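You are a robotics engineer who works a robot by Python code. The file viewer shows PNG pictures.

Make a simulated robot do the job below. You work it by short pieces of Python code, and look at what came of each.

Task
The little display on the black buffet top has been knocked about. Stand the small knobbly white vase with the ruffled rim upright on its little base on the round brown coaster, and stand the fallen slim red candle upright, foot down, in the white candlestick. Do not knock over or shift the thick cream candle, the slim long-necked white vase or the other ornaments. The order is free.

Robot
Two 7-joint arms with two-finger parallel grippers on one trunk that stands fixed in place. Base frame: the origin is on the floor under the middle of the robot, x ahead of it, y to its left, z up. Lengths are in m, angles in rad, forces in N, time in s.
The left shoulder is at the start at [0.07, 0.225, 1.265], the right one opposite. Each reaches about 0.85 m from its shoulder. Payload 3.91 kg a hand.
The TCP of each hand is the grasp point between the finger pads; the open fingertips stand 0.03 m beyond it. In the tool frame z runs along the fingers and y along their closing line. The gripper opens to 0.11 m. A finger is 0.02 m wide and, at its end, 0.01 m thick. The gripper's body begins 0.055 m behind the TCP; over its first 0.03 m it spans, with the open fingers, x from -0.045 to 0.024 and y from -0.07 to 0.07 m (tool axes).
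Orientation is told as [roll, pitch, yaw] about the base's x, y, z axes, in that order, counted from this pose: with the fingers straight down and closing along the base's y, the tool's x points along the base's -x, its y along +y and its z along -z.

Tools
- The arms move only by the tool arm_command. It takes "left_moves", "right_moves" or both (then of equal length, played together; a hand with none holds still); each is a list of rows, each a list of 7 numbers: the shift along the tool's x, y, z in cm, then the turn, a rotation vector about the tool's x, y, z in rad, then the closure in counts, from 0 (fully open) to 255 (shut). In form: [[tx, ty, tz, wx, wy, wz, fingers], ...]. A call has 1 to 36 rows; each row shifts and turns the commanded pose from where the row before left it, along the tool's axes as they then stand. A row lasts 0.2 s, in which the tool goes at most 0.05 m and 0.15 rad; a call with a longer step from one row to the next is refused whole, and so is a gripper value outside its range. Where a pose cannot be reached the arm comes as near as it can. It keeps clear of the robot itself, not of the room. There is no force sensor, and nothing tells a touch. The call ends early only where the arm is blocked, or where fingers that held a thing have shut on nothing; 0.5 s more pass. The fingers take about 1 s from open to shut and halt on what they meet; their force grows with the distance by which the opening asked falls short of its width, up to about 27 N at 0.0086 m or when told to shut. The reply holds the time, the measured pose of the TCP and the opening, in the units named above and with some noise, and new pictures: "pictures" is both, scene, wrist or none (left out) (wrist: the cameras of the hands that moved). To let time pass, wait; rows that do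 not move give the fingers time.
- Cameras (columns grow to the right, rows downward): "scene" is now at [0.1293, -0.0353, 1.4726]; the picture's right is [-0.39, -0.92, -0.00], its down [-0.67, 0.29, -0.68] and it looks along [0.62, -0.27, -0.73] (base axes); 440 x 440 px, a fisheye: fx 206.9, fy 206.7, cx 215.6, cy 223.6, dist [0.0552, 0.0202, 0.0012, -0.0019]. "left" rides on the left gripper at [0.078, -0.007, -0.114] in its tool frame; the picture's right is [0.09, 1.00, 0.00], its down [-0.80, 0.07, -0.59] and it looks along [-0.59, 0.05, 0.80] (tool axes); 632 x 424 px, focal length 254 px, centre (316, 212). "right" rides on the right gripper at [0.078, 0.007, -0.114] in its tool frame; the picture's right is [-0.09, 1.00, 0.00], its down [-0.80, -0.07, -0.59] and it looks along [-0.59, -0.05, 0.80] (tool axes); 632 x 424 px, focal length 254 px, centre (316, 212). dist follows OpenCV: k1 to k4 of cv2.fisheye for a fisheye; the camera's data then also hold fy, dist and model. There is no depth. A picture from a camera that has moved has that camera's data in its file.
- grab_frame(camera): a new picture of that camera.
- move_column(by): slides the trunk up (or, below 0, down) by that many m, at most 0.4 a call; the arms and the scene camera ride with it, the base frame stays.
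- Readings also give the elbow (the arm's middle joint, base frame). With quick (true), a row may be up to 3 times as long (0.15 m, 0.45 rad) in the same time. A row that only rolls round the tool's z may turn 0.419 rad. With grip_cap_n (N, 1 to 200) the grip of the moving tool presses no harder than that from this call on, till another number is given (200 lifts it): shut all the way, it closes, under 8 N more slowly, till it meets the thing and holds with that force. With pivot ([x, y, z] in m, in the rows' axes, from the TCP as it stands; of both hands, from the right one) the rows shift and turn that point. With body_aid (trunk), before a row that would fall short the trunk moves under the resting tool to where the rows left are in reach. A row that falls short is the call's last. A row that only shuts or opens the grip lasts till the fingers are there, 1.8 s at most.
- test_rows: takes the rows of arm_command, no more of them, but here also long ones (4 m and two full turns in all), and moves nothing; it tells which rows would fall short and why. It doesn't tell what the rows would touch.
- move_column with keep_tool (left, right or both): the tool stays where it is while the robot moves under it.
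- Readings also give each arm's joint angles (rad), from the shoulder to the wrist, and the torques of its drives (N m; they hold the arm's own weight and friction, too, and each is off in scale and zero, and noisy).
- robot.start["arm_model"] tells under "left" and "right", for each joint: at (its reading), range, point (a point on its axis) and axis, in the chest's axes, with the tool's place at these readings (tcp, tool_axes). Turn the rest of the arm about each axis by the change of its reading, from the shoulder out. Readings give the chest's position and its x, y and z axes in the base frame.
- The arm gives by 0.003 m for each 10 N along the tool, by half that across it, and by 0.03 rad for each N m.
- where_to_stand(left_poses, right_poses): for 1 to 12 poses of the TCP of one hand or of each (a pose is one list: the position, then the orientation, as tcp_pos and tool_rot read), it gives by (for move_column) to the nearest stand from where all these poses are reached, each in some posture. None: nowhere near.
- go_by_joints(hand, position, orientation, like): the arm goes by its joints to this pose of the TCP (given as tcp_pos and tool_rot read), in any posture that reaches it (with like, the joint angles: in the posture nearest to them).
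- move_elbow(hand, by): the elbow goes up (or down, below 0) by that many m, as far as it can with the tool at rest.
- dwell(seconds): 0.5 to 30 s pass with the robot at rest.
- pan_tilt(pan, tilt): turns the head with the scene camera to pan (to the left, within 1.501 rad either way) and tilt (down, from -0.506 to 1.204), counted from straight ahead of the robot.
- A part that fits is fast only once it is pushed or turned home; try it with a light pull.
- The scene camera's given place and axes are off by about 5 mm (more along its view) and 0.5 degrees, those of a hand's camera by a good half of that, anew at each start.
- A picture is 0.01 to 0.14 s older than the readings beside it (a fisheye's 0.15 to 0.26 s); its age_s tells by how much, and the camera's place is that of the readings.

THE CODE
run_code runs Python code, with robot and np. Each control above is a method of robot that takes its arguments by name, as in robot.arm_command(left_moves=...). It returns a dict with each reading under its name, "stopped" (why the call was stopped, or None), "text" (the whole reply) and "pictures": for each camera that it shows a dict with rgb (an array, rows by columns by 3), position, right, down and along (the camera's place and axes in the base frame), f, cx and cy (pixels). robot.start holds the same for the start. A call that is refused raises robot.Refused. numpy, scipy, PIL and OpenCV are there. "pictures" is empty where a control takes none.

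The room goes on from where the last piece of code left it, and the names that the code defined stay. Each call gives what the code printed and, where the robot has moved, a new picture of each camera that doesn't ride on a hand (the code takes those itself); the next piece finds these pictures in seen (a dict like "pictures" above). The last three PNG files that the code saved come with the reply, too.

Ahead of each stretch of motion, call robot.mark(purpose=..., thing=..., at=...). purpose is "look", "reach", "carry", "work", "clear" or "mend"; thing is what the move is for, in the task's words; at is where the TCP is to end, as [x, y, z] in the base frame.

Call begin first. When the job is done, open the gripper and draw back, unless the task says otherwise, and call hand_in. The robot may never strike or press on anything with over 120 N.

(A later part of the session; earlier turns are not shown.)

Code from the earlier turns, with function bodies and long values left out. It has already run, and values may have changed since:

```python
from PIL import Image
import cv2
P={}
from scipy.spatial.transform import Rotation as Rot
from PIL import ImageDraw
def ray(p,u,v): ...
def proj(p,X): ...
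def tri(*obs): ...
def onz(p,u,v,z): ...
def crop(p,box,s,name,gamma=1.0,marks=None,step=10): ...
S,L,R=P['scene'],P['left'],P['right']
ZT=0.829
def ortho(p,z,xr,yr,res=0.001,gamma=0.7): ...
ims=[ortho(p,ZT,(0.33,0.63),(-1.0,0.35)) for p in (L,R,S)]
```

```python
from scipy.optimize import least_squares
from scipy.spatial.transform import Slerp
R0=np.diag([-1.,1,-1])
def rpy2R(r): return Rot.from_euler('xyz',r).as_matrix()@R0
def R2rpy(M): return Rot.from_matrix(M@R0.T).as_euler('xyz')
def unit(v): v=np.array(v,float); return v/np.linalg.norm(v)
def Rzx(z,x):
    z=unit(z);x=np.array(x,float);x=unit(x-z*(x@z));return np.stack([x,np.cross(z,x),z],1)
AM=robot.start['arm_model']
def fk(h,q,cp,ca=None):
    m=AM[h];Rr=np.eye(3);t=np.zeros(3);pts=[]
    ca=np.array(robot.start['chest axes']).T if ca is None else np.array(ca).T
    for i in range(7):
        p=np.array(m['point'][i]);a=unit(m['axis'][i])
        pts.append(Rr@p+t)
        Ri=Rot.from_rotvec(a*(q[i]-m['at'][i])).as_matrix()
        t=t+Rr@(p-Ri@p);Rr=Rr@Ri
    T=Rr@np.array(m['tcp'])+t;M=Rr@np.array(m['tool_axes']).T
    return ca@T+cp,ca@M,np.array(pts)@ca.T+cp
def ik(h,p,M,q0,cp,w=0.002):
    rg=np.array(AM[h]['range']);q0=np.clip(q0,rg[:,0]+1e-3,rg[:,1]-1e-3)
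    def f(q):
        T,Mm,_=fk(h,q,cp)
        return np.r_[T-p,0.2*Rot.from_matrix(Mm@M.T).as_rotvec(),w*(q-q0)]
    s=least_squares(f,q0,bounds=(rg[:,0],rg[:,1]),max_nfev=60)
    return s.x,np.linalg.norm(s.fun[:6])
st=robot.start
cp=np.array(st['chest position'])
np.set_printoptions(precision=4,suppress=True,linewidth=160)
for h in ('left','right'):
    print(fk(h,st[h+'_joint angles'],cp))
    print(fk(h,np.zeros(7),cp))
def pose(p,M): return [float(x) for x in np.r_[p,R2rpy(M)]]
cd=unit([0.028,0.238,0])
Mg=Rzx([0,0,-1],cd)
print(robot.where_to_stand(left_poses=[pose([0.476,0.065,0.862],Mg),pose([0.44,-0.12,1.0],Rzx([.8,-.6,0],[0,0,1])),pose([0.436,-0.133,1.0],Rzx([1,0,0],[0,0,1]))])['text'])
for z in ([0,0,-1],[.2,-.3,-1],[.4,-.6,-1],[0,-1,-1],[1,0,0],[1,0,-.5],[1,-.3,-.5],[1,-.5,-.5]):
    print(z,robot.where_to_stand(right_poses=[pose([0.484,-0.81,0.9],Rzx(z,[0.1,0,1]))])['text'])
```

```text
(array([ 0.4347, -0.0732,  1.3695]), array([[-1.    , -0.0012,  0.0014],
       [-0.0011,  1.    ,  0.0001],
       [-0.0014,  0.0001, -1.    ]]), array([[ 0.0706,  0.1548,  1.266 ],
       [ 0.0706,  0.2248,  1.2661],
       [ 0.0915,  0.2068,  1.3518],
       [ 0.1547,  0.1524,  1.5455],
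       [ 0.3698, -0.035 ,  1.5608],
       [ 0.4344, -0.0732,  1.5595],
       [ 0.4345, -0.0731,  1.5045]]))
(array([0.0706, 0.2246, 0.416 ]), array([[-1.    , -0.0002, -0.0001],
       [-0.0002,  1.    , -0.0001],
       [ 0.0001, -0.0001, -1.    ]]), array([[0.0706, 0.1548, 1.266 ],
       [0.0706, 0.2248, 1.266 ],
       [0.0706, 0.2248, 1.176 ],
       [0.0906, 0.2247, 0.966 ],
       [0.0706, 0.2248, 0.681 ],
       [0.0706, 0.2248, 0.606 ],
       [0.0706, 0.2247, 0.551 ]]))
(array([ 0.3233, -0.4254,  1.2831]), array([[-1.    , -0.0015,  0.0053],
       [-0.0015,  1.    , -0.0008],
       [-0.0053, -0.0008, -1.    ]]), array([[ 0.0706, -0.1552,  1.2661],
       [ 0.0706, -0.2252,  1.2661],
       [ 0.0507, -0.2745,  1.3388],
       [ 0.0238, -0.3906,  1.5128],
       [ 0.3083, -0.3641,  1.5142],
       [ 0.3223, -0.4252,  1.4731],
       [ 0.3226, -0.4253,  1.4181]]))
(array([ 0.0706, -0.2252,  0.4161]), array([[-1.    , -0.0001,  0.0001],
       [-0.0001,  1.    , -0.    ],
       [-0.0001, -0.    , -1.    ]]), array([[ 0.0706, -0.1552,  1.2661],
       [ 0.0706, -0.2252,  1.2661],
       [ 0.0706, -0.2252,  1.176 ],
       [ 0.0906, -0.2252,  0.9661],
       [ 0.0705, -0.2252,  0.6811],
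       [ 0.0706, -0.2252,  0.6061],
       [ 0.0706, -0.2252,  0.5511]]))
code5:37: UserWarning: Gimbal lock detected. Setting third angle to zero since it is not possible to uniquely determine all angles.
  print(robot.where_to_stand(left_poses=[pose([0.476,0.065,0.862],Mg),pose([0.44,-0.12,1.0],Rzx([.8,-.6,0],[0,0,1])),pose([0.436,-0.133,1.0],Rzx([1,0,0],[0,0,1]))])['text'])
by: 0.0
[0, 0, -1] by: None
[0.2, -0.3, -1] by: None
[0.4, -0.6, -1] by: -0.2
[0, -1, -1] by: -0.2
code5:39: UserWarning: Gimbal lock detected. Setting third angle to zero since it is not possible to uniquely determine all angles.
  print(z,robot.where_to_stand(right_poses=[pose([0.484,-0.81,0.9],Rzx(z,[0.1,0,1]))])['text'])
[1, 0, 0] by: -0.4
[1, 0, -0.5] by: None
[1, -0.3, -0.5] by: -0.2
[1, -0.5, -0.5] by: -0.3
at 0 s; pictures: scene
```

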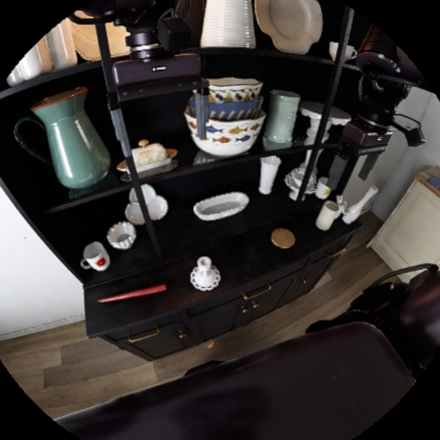

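```python
import warnings; warnings.filterwarnings('ignore')
rng=np.random.default_rng(0)
def margin(h,q):
    rg=np.array(AM[h]['range']);return np.minimum(q-rg[:,0],rg[:,1]-q).min()
def allik(h,p,M,cp,n=30):
    rg=np.array(AM[h]['range']);out=[]
    for i in range(n):
        q,e=ik(h,np.array(p),M,rng.uniform(rg[:,0],rg[:,1]),cp,w=0.0005)
        if e<1e-3: out.append(q)
    return sorted(out,key=lambda q:-margin(h,q))
for dz in (0,-0.2):
  c=cp+[0,0,dz]
  print('=====',dz)
  for nm,p,M in [('g tip',[0.476,0.065,0.862],Mg),('g foot',[0.476,0.065,0.862],Rzx([0,0,-1],-cd)),
     ('p up -37',[0.44,-0.12,1.0],Rzx([.8,-.6,0],[0,0,1])),('p up 0',[0.436,-0.133,1.0],Rzx([1,0,0],[0,0,1])),
     ('p dn -37',[0.44,-0.12,1.0],Rzx([.8,-.6,0],[0,0,-1])),('p dn -60',[0.44,-0.12,1.0],Rzx([.5,-.86,0],[0,0,-1]))]:
    s=allik('left',p,M,c,16)
    print(nm,len(s))
    for q in s[:5]: print('   ',q.round(2),round(margin('left',q),2),fk('left',q,c)[2][3].round(2))
```

```text
===== 0
g tip 3
    [ 0.24 -0.01 -0.51  1.61  0.4  -1.85 -1.58] 0.16 [0.16 0.21 0.98]
    [ 1.2   0.36 -1.49  1.4  -1.45 -0.33  0.89] 0.02 [0.34 0.31 1.16]
    [ 1.18  0.36 -1.48  1.4  -1.46 -0.35  0.88] 0.01 [0.34 0.31 1.16]
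g foot 8
    [ 1.43  0.34 -1.83  1.46 -1.25 -0.1  -2.14] 0.22 [0.36 0.31 1.22]
    [ 0.19 -0.12 -0.29  1.62 -0.22 -1.84  1.97] 0.17 [0.15 0.18 0.98]
    [ 0.19 -0.15 -0.25  1.61 -0.35 -1.84  2.06] 0.16 [0.14 0.18 0.98]
    [ 0.19 -0.15 -0.23  1.61 -0.38 -1.85  2.08] 0.16 [0.14 0.17 0.98]
    [ 0.26 -0.   -0.53  1.6   0.48 -1.85  1.51] 0.15 [0.16 0.21 0.98]
p up -37 9
    [ 0.78  0.39 -1.85  1.85  1.01 -0.46 -2.58] 0.42 [0.27 0.32 1.06]
    [ 0.75  0.39 -1.81  1.85  0.99 -0.44 -2.6 ] 0.41 [0.26 0.32 1.05]
    [ 0.94  0.33 -2.03  1.83  1.13 -0.55 -2.48] 0.34 [0.3  0.31 1.09]
    [ 0.36  0.39 -1.4   1.89  0.7  -0.28 -2.82] 0.18 [0.17 0.32 1.  ]
    [-0.37 -0.12 -0.59  1.92 -0.11 -0.13  2.86] 0.15 [-0.02  0.18  0.98]
p up 0 9
    [ 1.43 -0.25 -2.29  1.65  0.17 -1.93 -1.04] 0.08 [0.35 0.14 1.21]
    [-0.35 -0.4  -0.93  1.59  0.78  0.31  2.7 ] 0.0 [-0.01  0.09  1.01]
    [-0.35 -0.4  -0.93  1.59  0.78  0.31  2.7 ] 0.0 [-0.01  0.09  1.01]
    [-0.35 -0.4  -0.93  1.59  0.78  0.31  2.7 ] 0.0 [-0.01  0.09  1.01]
    [ 0.05 -0.22 -1.28  1.48  1.29 -0.02  3.  ] 0.0 [0.09 0.14 0.98]
p dn -37 10
    [ 0.5   0.41 -1.55  1.87  0.81 -0.33  0.41] 0.64 [0.21 0.33 1.02]
    [ 0.5   0.41 -1.54  1.88  0.81 -0.33  0.4 ] 0.64 [0.21 0.33 1.02]
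    [ 0.12  0.31 -1.13  1.9   0.49 -0.2   0.16] 0.61 [0.11 0.3  0.98]
    [-0.04  0.23 -0.96  1.91  0.34 -0.16  0.05] 0.6 [0.07 0.28 0.97]
    [-0.1   0.18 -0.9   1.92  0.27 -0.15 -0.  ] 0.59 [0.05 0.26 0.97]
p dn -60 8
    [ 0.82  0.6  -1.68  1.87  0.46 -0.09  0.82] 0.64 [0.26 0.38 1.09]
    [ 0.51  0.58 -1.31  1.89  0.2  -0.04  0.64] 0.63 [0.2  0.37 1.04]
    [ 0.5   0.57 -1.3   1.89  0.19 -0.04  0.64] 0.63 [0.2  0.37 1.04]
    [ 0.24  0.47 -0.98  1.89 -0.05 -0.03  0.47] 0.63 [0.15 0.35 1.  ]
    [-0.04  0.2  -0.59  1.87 -0.44 -0.08  0.2 ] 0.6 [0.08 0.27 0.97]
===== -0.2
g tip 2
    [ 1.87  0.39 -1.77  1.66 -1.47  0.27  1.14] 0.0 [0.34 0.32 1.15]
    [ 2.47  0.04 -2.57  1.81 -0.49  0.69  1.57] 0.0 [0.27 0.23 1.29]
g foot 1
    [ 2.47  0.04 -2.57  1.81 -0.49  0.69 -1.57] 0.0 [0.27 0.23 1.29]
p up -37 10
    [ 1.5   0.41 -1.92  2.23  0.8  -1.07 -2.17] 0.29 [0.35 0.33 1.04]
    [ 1.52  0.41 -1.93  2.23  0.8  -1.07 -2.16] 0.29 [0.35 0.33 1.04]
    [ 1.3   0.43 -1.77  2.23  0.8  -1.02 -2.36] 0.29 [0.34 0.33 0.99]
    [ 1.1   0.42 -1.61  2.23  0.78 -0.96 -2.53] 0.29 [0.32 0.33 0.94]
    [ 0.05 -0.07 -0.89  2.25  0.34 -0.73  2.9 ] 0.1 [0.1  0.19 0.77]
p up 0 6
    [ 1.56 -0.02 -1.74  1.96 -0.03 -1.98 -1.37] 0.03 [0.37 0.2  1.06]
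    [ 1.6  -0.03 -1.79  1.96  0.09 -1.98 -1.44] 0.03 [0.37 0.2  1.07]
    [ 1.46 -0.01 -1.65  1.96 -0.26 -1.98 -1.25] 0.02 [0.37 0.2  1.03]
    [ 1.37 -0.02 -1.55  1.94 -0.5  -2.   -1.13] 0.0 [0.36 0.2  1.01]
    [ 1.35 -0.02 -1.54  1.94 -0.53 -2.01 -1.11] 0.0 [0.36 0.2  1.  ]
p dn -37 8
    [ 1.02  0.41 -1.55  2.23  0.76 -0.95  0.55] 0.28 [0.31 0.33 0.92]
    [ 0.9   0.39 -1.46  2.23  0.73 -0.92  0.46] 0.28 [0.3  0.32 0.89]
    [ 0.82  0.37 -1.39  2.23  0.7  -0.9   0.4 ] 0.28 [0.28 0.32 0.87]
    [ 0.7   0.34 -1.31  2.24  0.67 -0.87  0.31] 0.28 [0.26 0.31 0.85]
    [ 2.    0.28 -2.21  2.24  0.56 -1.19  1.67] 0.27 [0.34 0.29 1.18]
p dn -60 5
    [ 0.3   0.16 -0.56  2.2  -0.61 -0.54  0.68] 0.31 [0.17 0.26 0.79]
    [ 0.32  0.2  -0.58  2.2  -0.58 -0.53  0.7 ] 0.31 [0.18 0.27 0.79]
    [ 0.34  0.22 -0.6   2.2  -0.56 -0.53  0.72] 0.31 [0.19 0.28 0.79]
    [ 1.54  0.67 -1.82  2.21  0.3  -0.47  1.37] 0.3 [0.32 0.4  1.05]
    [ 0.82  0.6  -1.09  2.22 -0.14 -0.45  1.04] 0.3 [0.26 0.38 0.9 ]
at 0 s; pictures: none, as the robot has not moved
```

```python
from scipy.interpolate import CubicSpline, PchipInterpolator
from scipy.spatial.transform import RotationSpline
def read(n=4,cam='left'):
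    rs=[robot.grab_frame(camera=cam) for i in range(n)]
    return rs
r=robot.grab_frame(camera='left'); print(r.keys()); print(r['text'])
def cur(r,h): return np.array(r[h+'_tcp_pos']),rpy2R(r[h+'_tool_rot'])
def gap2c(g): return float(np.clip(255*(1-g/0.11),0,255))
def path(wps,vmax=0.04,wmax=0.13,nmin=3,ease=True):
    # wps: list of (p,R,closure); smooth path through them
    ps=np.array([w[0] for w in wps],float);Rs=Rot.from_matrix(np.array([w[1] for w in wps]));cs=np.array([w[2] for w in wps],float)
    seg=[max(np.linalg.norm(ps[i+1]-ps[i])/vmax,(Rs[i].inv()*Rs[i+1]).magnitude()/wmax,1e-3) for i in range(len(ps)-1)]
    s=np.r_[0,np.cumsum(seg)]
    fp=PchipInterpolator(s,ps);fr=Slerp(s,Rs)
    n=max(nmin,int(np.ceil(s[-1])))
    while True:
        v=np.ones(n)
        if ease:
            k=min(2,n//2)
            for i in range(k): v[i]=v[-1-i]=(i+1)/(k+1)
        u=np.clip(np.r_[0,np.cumsum(v)]/v.sum()*s[-1],0,s[-1])
        P_=fp(u);R_=fr(u);C_=np.interp(u,s,cs)
        if np.linalg.norm(np.diff(P_,axis=0),axis=1).max()<=min(vmax*1.2,0.049) and (R_[:-1].inv()*R_[1:]).magnitude().max()<=min(wmax*1.1,0.149): break
        n+=1
    return [(P_[i],R_[i].as_matrix(),C_[i]) for i in range(n+1)]
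def rows(ps):
    out=[]
    for a,b in zip(ps[:-1],ps[1:]):
        t=a[1].T@(b[0]-a[0])*100;w=Rot.from_matrix(a[1].T@b[1]).as_rotvec()
        out.append([round(float(x),4) for x in t]+[round(float(x),5) for x in w]+[int(round(b[2]))])
    return out
pl,Rl=cur(st,'left')
Mg=Rzx([0,0,-1],-cd)
pre=np.array([0.476,0.075,0.95])
pp=path([(pl,Rl,0),(pre,Mg,gap2c(0.055))])
rw=rows(pp);print(len(rw))
print(robot.test_rows(left_moves=rw)['text'])
q=np.array(st['left_joint angles'])
for p,M,c in pp:
    q,e=ik('left',p,M,q,cp);print(q.round(2),round(e,4),fk('left',q,cp)[2][3].round(2))
```

```text
dict_keys(['stopped', 'text', 'taken', 'pictures'])
taken
13
every row is in reach
[ 2.89 -0.21 -2.45  1.26 -0.18  1.56 -2.61] 0.0 [0.16 0.15 1.54]
[ 2.89 -0.2  -2.45  1.3  -0.2   1.52 -2.58] 0.0 [0.16 0.15 1.54]
[ 2.88 -0.18 -2.45  1.38 -0.24  1.44 -2.54] 0.0 [0.16 0.16 1.55]
[ 2.86 -0.15 -2.44  1.49 -0.3   1.33 -2.45] 0.0 [0.17 0.17 1.54]
[ 2.82 -0.12 -2.44  1.58 -0.34  1.22 -2.37] 0.0 [0.18 0.18 1.54]
[ 2.77 -0.09 -2.44  1.65 -0.38  1.11 -2.27] 0.0 [0.19 0.18 1.54]
[ 2.71 -0.07 -2.45  1.71 -0.41  1.01 -2.17] 0.0 [0.21 0.19 1.53]
[ 2.64 -0.05 -2.47  1.76 -0.43  0.9  -2.07] 0.0 [0.23 0.2  1.52]
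[ 2.56 -0.04 -2.5   1.79 -0.45  0.8  -1.97] 0.0 [0.25 0.2  1.51]
[ 2.48 -0.02 -2.52  1.8  -0.47  0.71 -1.88] 0.0 [0.27 0.21 1.49]
[ 2.39 -0.01 -2.55  1.8  -0.48  0.61 -1.78] 0.0 [0.29 0.21 1.47]
[ 2.28  0.02 -2.57  1.78 -0.51  0.52 -1.71] 0.0 [0.31 0.22 1.45]
[ 2.2   0.05 -2.57  1.76 -0.55  0.46 -1.67] 0.0 [0.32 0.23 1.43]
[ 2.16  0.06 -2.57  1.75 -0.56  0.44 -1.65] 0.0 [0.33 0.23 1.42]
at 0 s; pictures: scene
```

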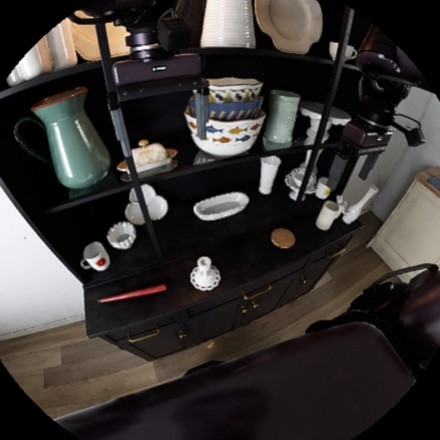

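```python
def avg(cam,n=4):
    ps=[robot.grab_frame(camera=cam)['pictures'][cam] for i in range(n)]
    p=dict(ps[0]);p['rgb']=np.mean([x['rgb'] for x in ps],0).round().astype(np.uint8)
    for k in ('position','right','down','along'): p[k]=np.mean([x[k] for x in ps],0)
    p['sd']=np.std([x['position'] for x in ps],0);p['cam']=cam
    return p
S0,L0,R0p=avg('scene'),avg('left'),avg('right')
print(S0['sd'],L0['sd'],R0p['sd'])
pre=np.array([0.469,0.075,0.95])
pp=path([(pl,Rl,0),(pre,Mg,gap2c(0.055))])
robot.mark(purpose='reach',thing='slim red candle',at=[0.477,0.075,0.862])
r=robot.arm_command(left_moves=rows(pp));print(r['text'])
CL=pp[-1]
L1=avg('left')
crop(L1,(0,0,632,424),2,'a.png',0.7,step=20)
```

```text
[0. 0. 0.] [0. 0. 0.] [0. 0. 0.]
time: 3.8
left_tcp_pos: [0.4674, 0.0767, 0.9486]
left_tool_rot: [-0.002, -0.001, 1.461]
left_finger_gap: 0.056
left_joint angles: [1.974, 0.284, -2.26, 1.756, -0.944, 0.278, -1.827]
left_joint torques: [12.97, 1.78, 6.53, -2.02, 0.13, -0.03, -0.19]
left_elbow: [0.3417, 0.292, 1.3696]
right_tcp_pos: [0.3253, -0.4279, 1.2788]
right_tool_rot: [0.002, -0.003, 0.001]
right_finger_gap: 0.1096
right_joint angles: [0.269, 2.562, -0.072, 1.908, -1.466, 0.991, 1.784]
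right_joint torques: [5.29, 7.91, 5.04, -6.12, 0.0, 0.0, 0.02]
right_elbow: [0.0227, -0.3899, 1.5105]
left joints allow a turn about the tool's z of: [1.222, -5.061]
trunk travel left (down, up): [-0.76, 0.18]
chest position: [0.003, -0.0005, 1.262]
chest axes: [[1.0, 0.0, -0.0033], [0.0, 1.0, 0.0013], [0.0033, -0.0013, 1.0]]
head pan, tilt: [-0.405, 0.82]
at 4 s; pictures: scene, a.png
```

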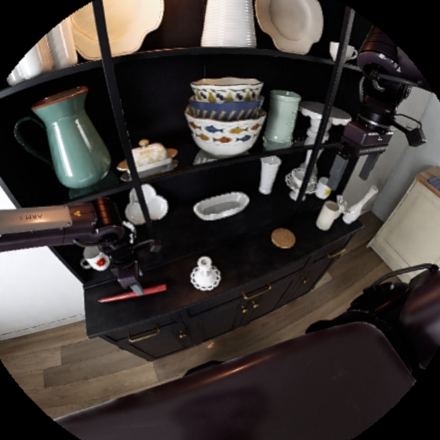

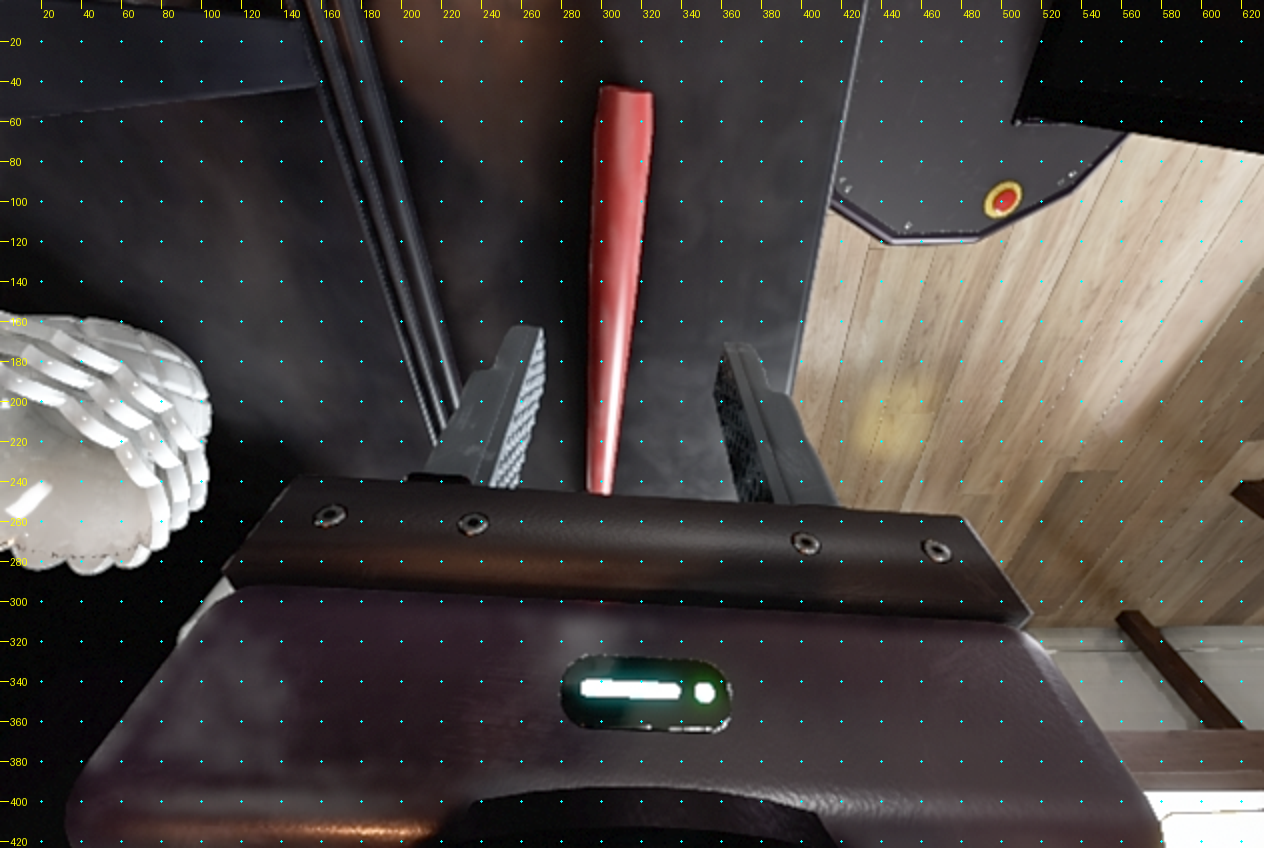

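```python
r1=r
S1,R1=avg('scene'),avg('right')
crop(L1,(140,0,440,250),5,'a.png',0.7)
crop(R1,(400,60,632,260),6,'b.png',0.7)
from scipy.ndimage import map_coordinates
def redness(p):
    a=p['rgb'].astype(float);return a[...,0]
def edges_row(p,v,u0,u1):
    a=redness(p)[v,u0:u1];bg=np.median(np.r_[a[:3],a[-3:]])
    idx=np.where(a>bg+35)[0];i0,i1=idx[0],idx[-1]
    def cr(i,d):
        lv=(a[i+2*d]+a[i-3*d])/2
        for j in range(-3,3):
            x0,x1=a[i+j*d],a[i+(j+1)*d]
            if x0<=lv<x1: return i+d*(j+(lv-x0)/(x1-x0))
        return i
    return u0+cr(i0,1),u0+cr(i1,-1)
for v in (48,52,56,60,70,80,100,120,140,160,180,200,220,240):
    a,b=edges_row(L1,v,283,338)
    A,B=onz(L1,a,v,0.842),onz(L1,b,v,0.842)
    print(v,round(a,1),round(b,1),(A+B)/2,round(np.linalg.norm(A-B),4))
def peak(p,u,v,du,dv,n=4):
    g=p['rgb'].astype(float).mean(2);t=np.arange(-n,n+.01,.1)
    a=map_coordinates(g,[v+dv*t,u+du*t],order=3);k=t[a.argmax()];return u+du*k,v+dv*k
fe1=[peak(L1,432-v*0.19,v,1,0) for v in range(10,180,20)]
fe0=[peak(L0,u,37+(u-260)*0.1,0,1,3) for u in range(340,480,20)]
for z in (0.825,0.83,0.835,0.84):
    print(z,np.mean([onz(L1,*x,z) for x in fe1],0),np.mean([onz(L0,*x,z) for x in fe0],0))
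crop(L0,(300,30,500,160),7,'c.png',0.6)
```

```text
48 303.6 325.3 [0.4658 0.0113 0.842 ] 0.0159
52 303.8 325.4 [0.4658 0.0138 0.842 ] 0.0159
56 302.8 325.6 [0.4662 0.0163 0.842 ] 0.0169
60 303.0 325.6 [0.4662 0.0189 0.842 ] 0.0168
70 301.4 325.0 [0.4672 0.0254 0.842 ] 0.018
80 296.1 324.0 [0.4698 0.0323 0.842 ] 0.0217
100 297.8 321.9 [0.4706 0.0468 0.842 ] 0.0195
120 299.3 319.9 [0.4714 0.0627 0.842 ] 0.0175
140 298.8 318.0 [0.4731 0.0802 0.842 ] 0.0172
160 299.4 315.9 [0.4746 0.0993 0.842 ] 0.0154
180 299.4 313.1 [0.4769 0.1207 0.842 ] 0.0134
200 298.6 310.7 [0.4796 0.1442 0.842 ] 0.0126
220 293.4 307.8 [0.4854 0.1705 0.842 ] 0.0159
240 292.9 305.6 [0.4887 0.2003 0.842 ] 0.0149
0.825 [0.3793 0.0493 0.825 ] [0.3848 0.1045 0.825 ]
0.83 [0.3811 0.0482 0.83  ] [0.3846 0.1031 0.83  ]
0.835 [0.3829 0.0471 0.835 ] [0.3844 0.1016 0.835 ]
0.84 [0.3847 0.046  0.84  ] [0.3842 0.1002 0.84  ]
at 4 s; pictures: a.png, b.png, c.png
```

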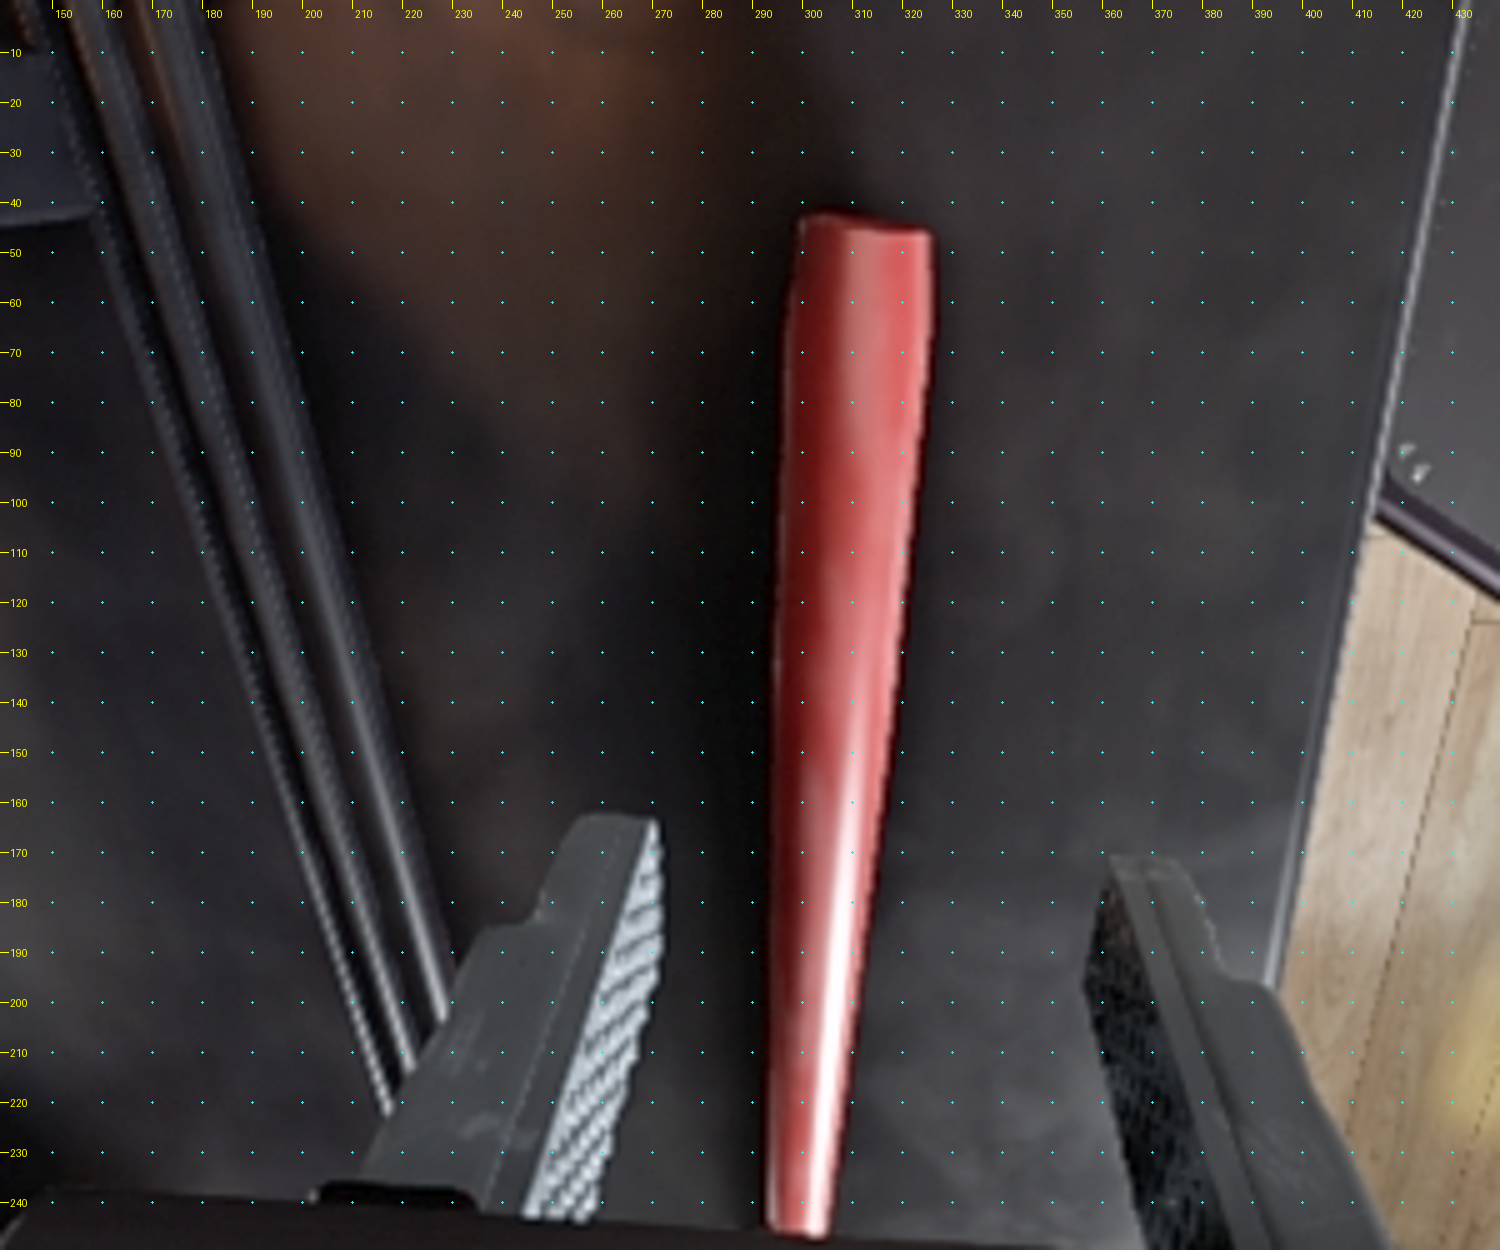

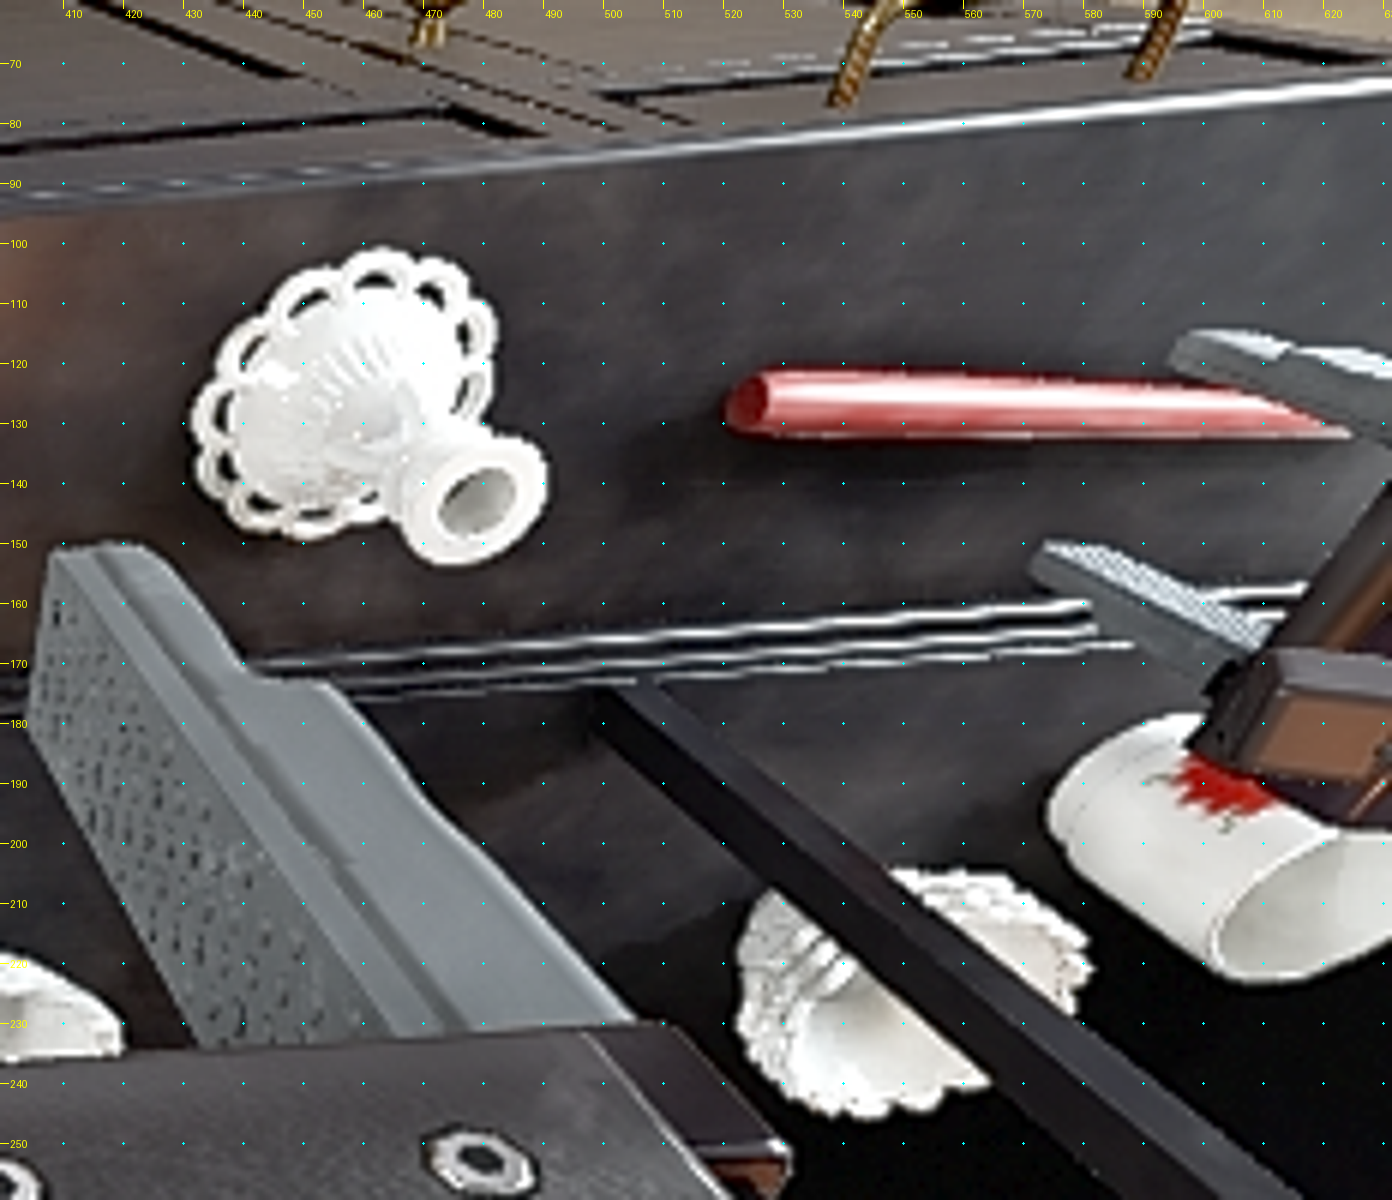

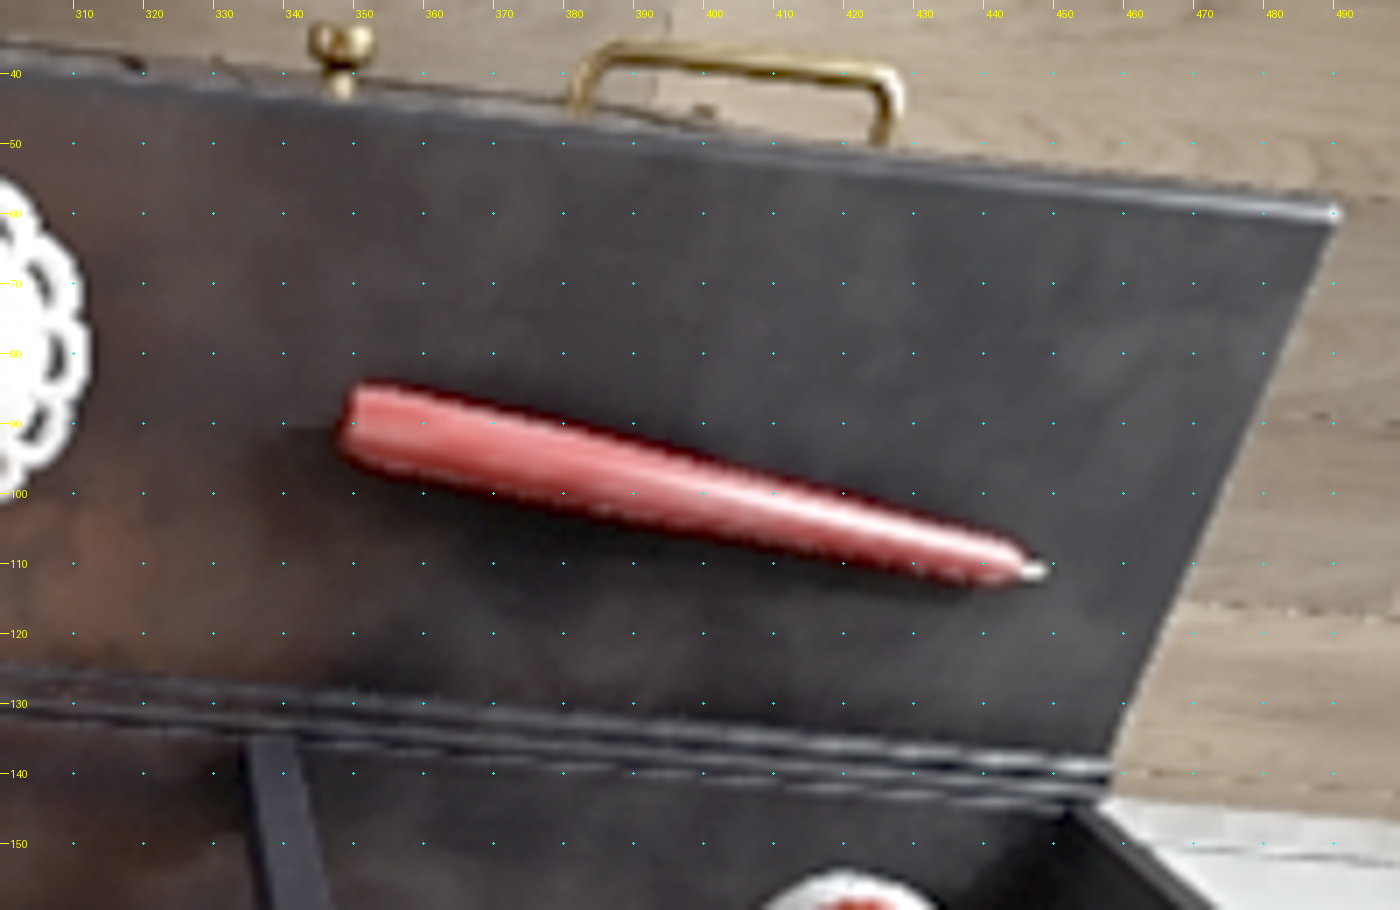

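```python
V={'S0':S0,'L0':L0,'R0':R0p,'L1':L1,'R1':R1,'S1':S1}
def corr(p,x):
    A=np.stack([p['right'],p['down'],p['along']],1);U,_,Vt=np.linalg.svd(A);A=U@Vt
    B=A@Rot.from_rotvec(x[3:]).as_matrix();q=dict(p);q['position']=p['position']+A@x[:3];q['right'],q['down'],q['along']=B.T;return q
PTS={'coaster':[('S0',282.7,237.5),('L0',132.9,81.3),('R0',296,155)],
 'hole':[('S0',204,262),('L0',285,85.5),('R0',479.3,142.8)],
 'foot':[('S0',165.7,286.6),('L0',348.7,89.8),('R0',524.5,126.5),('L1',312.3,43.5)],
 'cR':[('S0',364,225.5),('R0',86,121.5)],'cL':[('S0',87.5,336),('L0',490.2,60)],
 'wick':[('S0',97.3,300.3),('L0',448.7,111)],
 'base':[('S0',204.8,277.5),('L0',288.7,78.4),('R0',456.6,125.3)]}
LINES={'front':[('L1',)+x for x in fe1[::2]]+[('L0',)+x for x in fe0[::2]]+[('R0',)+peak(R0p,u,121.5-(u-86)*0.0885,0,1,3) for u in (100,150,200,480,550,620)],
 'rail1':[('L1',)+peak(L1,u,v,1,0,2) for u,v in((227.5,200),(222.5,180),(217.5,160))]+[('L0',)+peak(L0,u,v,0,1,1.5) for u,v in((455,139),(440,137.7),(420,136))]+[('R1',)+peak(R1,u,v,0,1,1.5) for u,v in((575,160.5),(540,163),(500,166))],
 'rail2':[('L1',)+peak(L1,u,v,1,0,2) for u,v in((218,200),(213,180),(207.7,160))]+[('L0',)+peak(L0,u,v,0,1,1.2) for u,v in((455,142.5),(440,141.2),(420,139.5))]+[('R1',)+peak(R1,u,v,0,1,1.2) for u,v in((575,164.7),(540,167.3),(500,170.3))]}
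def tp(r,h,x): p,M=cur(r,h);return p+M@np.array(x)
KN=[('L1',tp(r1,'left',[0.009,-.028,0.03]),270.3,163),('L1',tp(r1,'left',[0.009,.028,0.03]),361.5,170.7),
    ('L1',tp(r1,'left',[-0.009,-.028,0.03]),272.5,186),('L1',tp(r1,'left',[-0.009,.028,0.03]),356.3,193),
    ('R1',tp(r1,'left',[0.009,-.028,0.03]),573.3,150),('R1',tp(r1,'left',[0.009,.028,0.03]),594,119)]
for v,X,u,w in KN: print(v,proj(V[v],X),u,w)
def BA():
    cams=['scene','left','right'];vs=list(V);pn=list(PTS);ln=list(LINES)
    X0=[tri(*[(V[v],u,w) for v,u,w in PTS[n]])[0] for n in pn]
    x0=np.r_[np.zeros(18+6*len(vs)),np.ravel(X0),np.ravel([[0.385 if n=='front' else .57,0.835] for n in ln]),0]
    def un(x):
        m={c:x[6*i:6*i+6] for i,c in enumerate(cams)};e={v:x[18+6*i:24+6*i] for i,v in enumerate(vs)};k=18+6*len(vs)
        X={n:x[k+3*i:k+3*i+3] for i,n in enumerate(pn)};k+=3*len(pn)
        Ls={n:x[k+2*i:k+2*i+2] for i,n in enumerate(ln)}
        return m,e,X,Ls,x[-1],{v:corr(V[v],m[V[v]['cam']]+e[v]) for v in vs}
    def f(x):
        m,e,X,Ls,a,W=un(x);o=[]
        for c in cams: o+=list(m[c]/(np.array([.004,.004,.008,.007,.007,.007]) if c=='scene' else np.array([.002,.002,.004,.004,.004,.004])))
        for v in vs: o+=list(e[v]/np.array([.0006]*3+[.0015]*3))
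        for n in pn:
            for v,u,w in PTS[n]: o+=list((proj(W[v],X[n])[0]-[u,w])/0.5)
        for v,Xk,u,w in KN: o+=list((proj(W[v],Xk)[0]-[u,w])/1.0)
        for n in ln:
            for v,u,w in LINES[n]:
                oo,d=ray(W[v],u,w);nn=unit(np.cross([a,1,0],np.array([Ls[n][0],0,Ls[n][1]])-oo));o.append(nn@d*254/0.5)
        return np.array(o)
    s=least_squares(f,x0,x_scale=0.003,loss='soft_l1')
    m,e,X,Ls,a,W=un(s.x);sd=un(np.sqrt(np.diag(np.linalg.inv(s.jac.T@s.jac))))
    print('rms',np.sqrt(np.mean(s.fun**2)))
    for c in cams: print(c,m[c],sd[0][c])
    for n in pn: print(n,X[n],sd[2][n])
    for n in ln: print(n,Ls[n],sd[3][n])
    print(a)
    return m,X,W
MC,XS,W=BA()
for v,a,b,z in ((46,299.3,325.8,.846),(60,297,326.5,.846),(80,295.8,324.8,.845),(120,294.3,320.6,.844),(160,293.3,316.3,.843),(200,292.8,311,.842),(240,292.6,306,.841)):
    A,B=onz(W['L1'],a,v,z),onz(W['L1'],b,v,z);print(v,(A+B)/2,np.linalg.norm(A-B).round(4))
```

```text
L1 [[269.6783 161.9613]] 270.3 163
L1 [[359.8403 169.0933]] 361.5 170.7
L1 [[270.2504 187.2024]] 272.5 186
L1 [[354.746  193.4513]] 356.3 193
R1 [[570.9237 151.6447]] 573.3 150
R1 [[589.6628 122.9483]] 594 119
rms 0.7465243066891375
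scene [-0.0008 -0.0008 -0.0067  0.0009 -0.0029  0.0024] [0.003  0.0032 0.0036 0.0048 0.0042 0.0051]
left [-0.0008  0.0006 -0.0018  0.0045  0.0013  0.0061] [0.001  0.001  0.0018 0.0033 0.0032 0.004 ]
right [-0.0004  0.001   0.0042 -0.0029 -0.0009 -0.0019] [0.0019 0.002  0.0033 0.004  0.0032 0.0033]
coaster [ 0.495  -0.4892  0.832 ] [0.0031 0.0034 0.0064]
hole [ 0.457  -0.133   0.9311] [0.0013 0.0013 0.0034]
foot [0.4677 0.0069 0.8443] [0.0007 0.0009 0.0035]
cR [ 0.3826 -0.9429  0.8193] [0.006  0.0227 0.0212]
cL [0.3849 0.3081 0.8358] [0.002  0.0064 0.0103]
wick [0.4938 0.2507 0.8515] [0.0032 0.0053 0.0099]
base [ 0.4577 -0.1318  0.8317] [0.0018 0.0017 0.0047]
front [0.3817 0.8322] [0.001 0.003]
rail1 [0.5597 0.8436] [0.0046 0.0105]
rail2 [0.5657 0.8522] [0.0048 0.0099]
0.007325383693025755
46 [0.4675 0.0084 0.846 ] 0.019
60 [0.4684 0.0171 0.846 ] 0.0218
80 [0.47   0.0304 0.845 ] 0.0225
120 [0.4738 0.061  0.844 ] 0.0223
160 [0.478  0.0979 0.843 ] 0.0216
200 [0.4835 0.1432 0.842 ] 0.019
240 [0.4901 0.2004 0.841 ] 0.0158
at 4 s; pictures: none, as the robot has not moved
```

```python
p,M=cur(r1,'left')
g=np.array([0.4755,0.075,0.865])
pp=path([(p,M,gap2c(0.055)),(g,Mg,gap2c(0.045))],vmax=0.025)
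r=robot.arm_command(left_moves=rows(pp));print(r['text']);r2=r
L2=avg('left');R2=avg('right')
crop(L2,(100,0,500,260),4,'a.png',0.6)
crop(R2,(480,70,632,200),8,'b.png',0.7)
```

```text
time: 5.1
left_tcp_pos: [0.4766, 0.0749, 0.8667]
left_tool_rot: [0.002, 0.0, 1.45]
left_finger_gap: 0.0461
left_joint angles: [1.733, 0.246, -2.257, 1.583, -0.922, 0.147, -1.932]
left_joint torques: [13.58, 0.94, 7.14, -1.13, -0.03, -0.05, -0.2]
left_elbow: [0.3616, 0.2817, 1.3002]
right_tcp_pos: [0.3253, -0.4275, 1.2789]
right_tool_rot: [0.002, -0.003, 0.001]
right_finger_gap: 0.1096
right_joint angles: [0.271, 2.56, -0.072, 1.911, -1.464, 0.99, 1.785]
right_joint torques: [4.92, 7.86, 4.86, -6.34, -0.02, -0.02, -0.03]
right_elbow: [0.0207, -0.3913, 1.5103]
left joints allow a turn about the tool's z of: [1.222, -5.236]
trunk travel left (down, up): [-0.76, 0.18]
chest position: [0.0054, -0.001, 1.2647]
chest axes: [[1.0, 0.0, -0.0035], [0.0, 1.0, 0.0011], [0.0035, -0.0011, 1.0]]
head pan, tilt: [-0.405, 0.82]
at 5 s; pictures: scene, a.png, b.png
```

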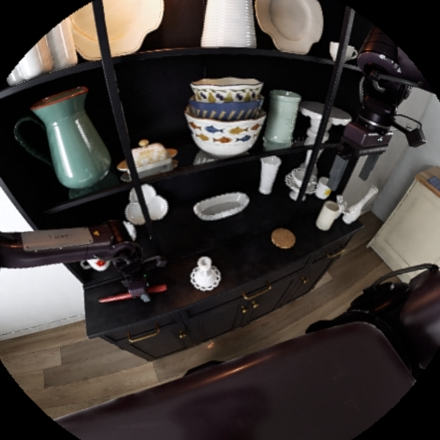

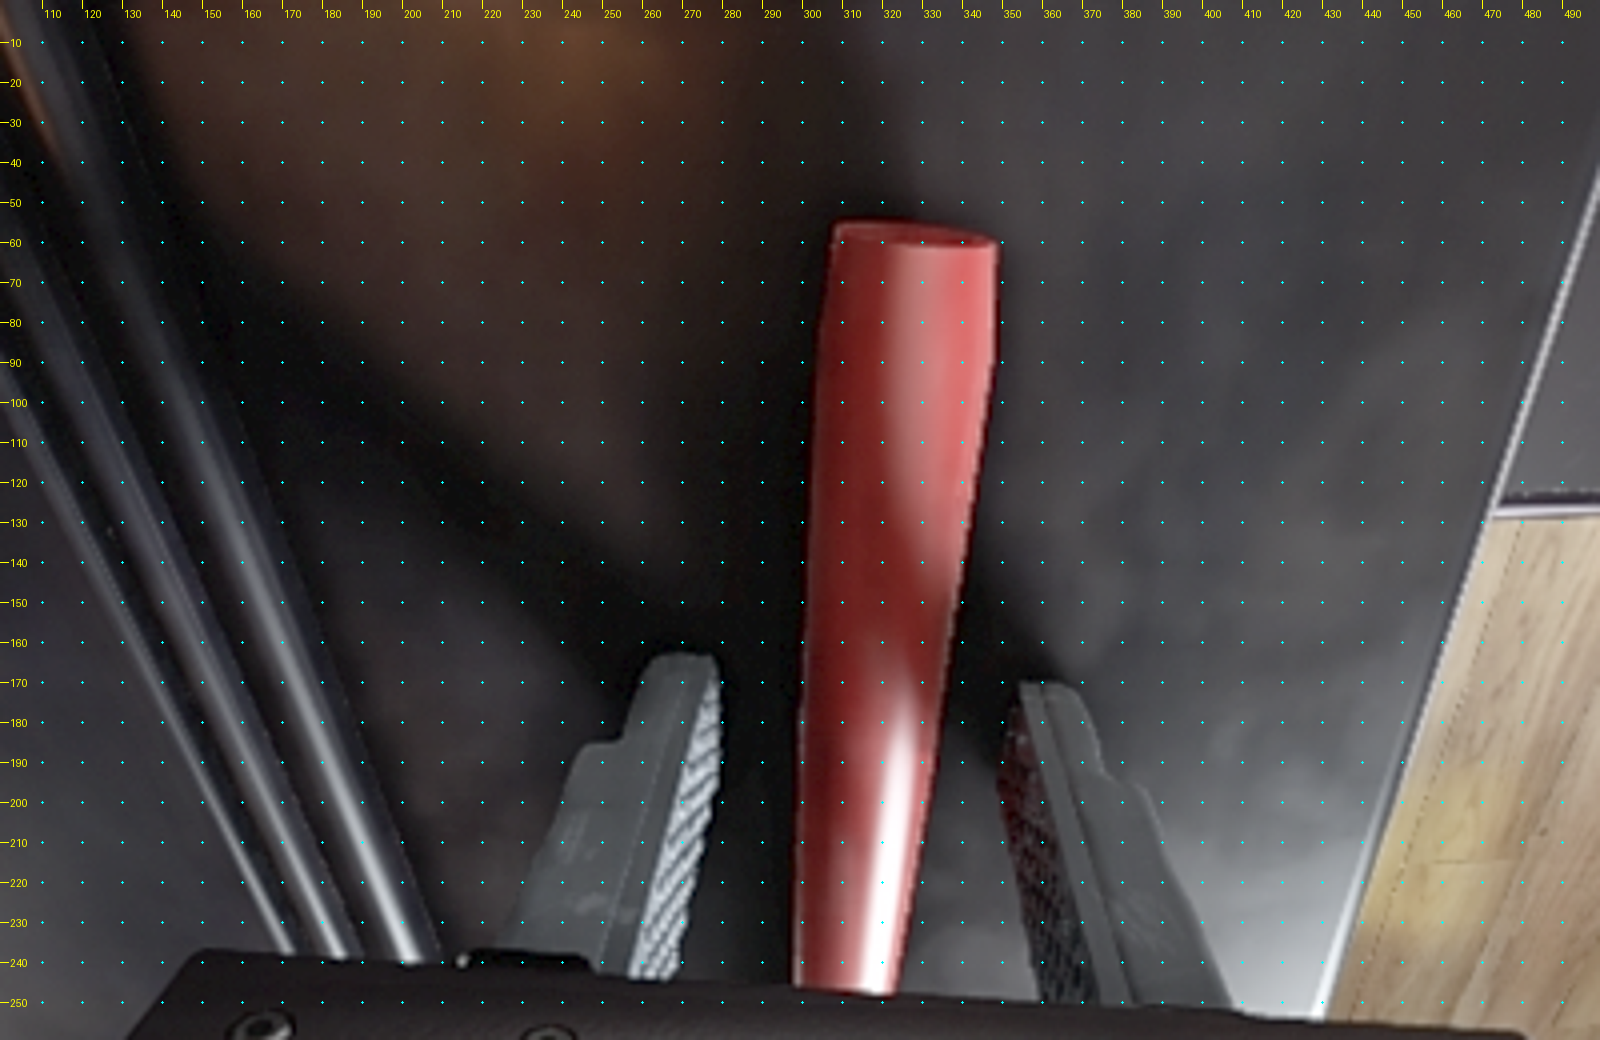

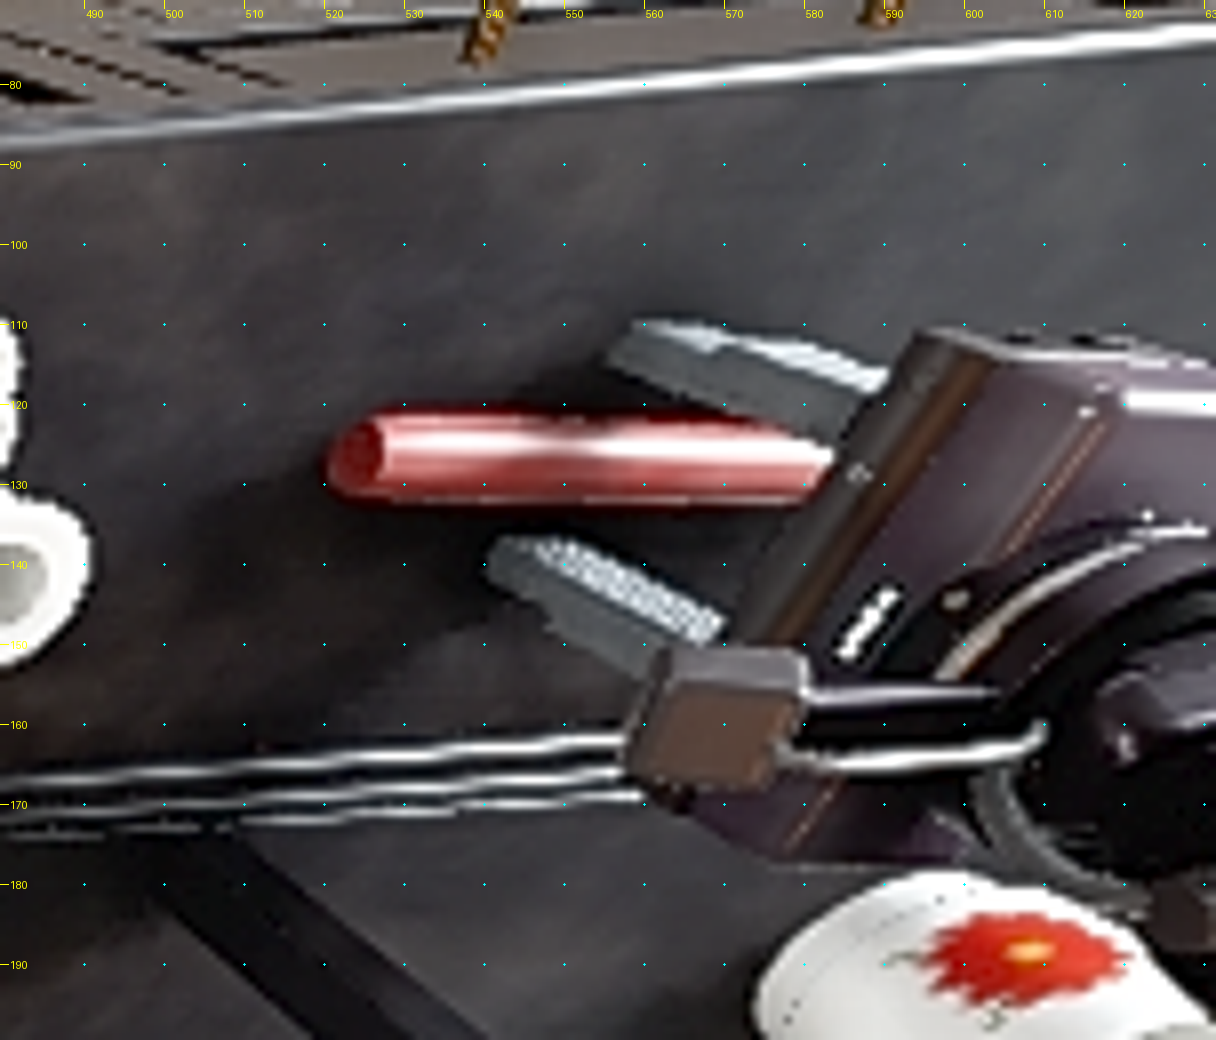

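```python
V['L2']=L2;V['R2']=R2
PTS['foot']+=[('L2',328.2,57.7),('R2',523.8,126.3)]
LINES['front']+=[('L2',)+peak(L2,u,v,1,0,3) for u,v in((494,60),(481,100),(464,150),(446,200),(433,240))]
LINES['rail1']+=[('L2',)+peak(L2,u,v,1,0,3) for u,v in((196.5,230),(185,200),(174,170))]
LINES['rail2']+=[('L2',)+peak(L2,u,v,1,0,3) for u,v in((180,230),(166.5,200),(153,170))]
KN+=[('R2',tp(r2,'left',[0.009,-.023,0.03]),542.5,136.7),('R2',tp(r2,'left',[0.009,.023,0.03]),555.2,114.3)]
MC,XS,W=BA()
for z in (.838,.841,.844,.847):
    print(z,np.linalg.norm(onz(W['L1'],295.8,80,z)-onz(W['L1'],324.8,80,z)),np.linalg.norm(onz(W['L2'],302.3,110,z)-onz(W['L2'],345.3,110,z)))
```

```text
rms 0.7536749420589683
scene [-0.0007 -0.0008 -0.0067  0.001  -0.0028  0.002 ] [0.003  0.0032 0.0035 0.0047 0.0041 0.005 ]
left [-0.001   0.0006 -0.002   0.0044  0.0014  0.0052] [0.0008 0.0008 0.0017 0.0028 0.0032 0.0036]
right [-0.0005  0.001   0.004  -0.0038 -0.0012 -0.0019] [0.0019 0.002  0.0032 0.0042 0.003  0.0032]
coaster [ 0.4953 -0.4896  0.8321] [0.003  0.0031 0.0061]
hole [ 0.457  -0.1332  0.9312] [0.0013 0.0013 0.003 ]
foot [0.4677 0.0068 0.8442] [0.0006 0.0008 0.0024]
cR [ 0.383  -0.9437  0.8192] [0.006  0.0222 0.0208]
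cL [0.3844 0.3071 0.8369] [0.0017 0.0058 0.0095]
wick [0.4932 0.25   0.8524] [0.0029 0.0049 0.0091]
base [ 0.4577 -0.1321  0.8318] [0.0017 0.0017 0.0042]
front [0.3816 0.8317] [0.0009 0.0022]
rail1 [0.5579 0.8483] [0.002  0.0042]
rail2 [0.5637 0.8571] [0.0019 0.0036]
0.006726874521531782
0.838 0.02320775732379154 0.023517227727774398
0.841 0.022910696191953694 0.023017601960239
0.844 0.022607963198837715 0.022514217730136683
0.847 0.022208106627986095 0.021914607000811156
at 5 s; pictures: none, as the robot has not moved
```

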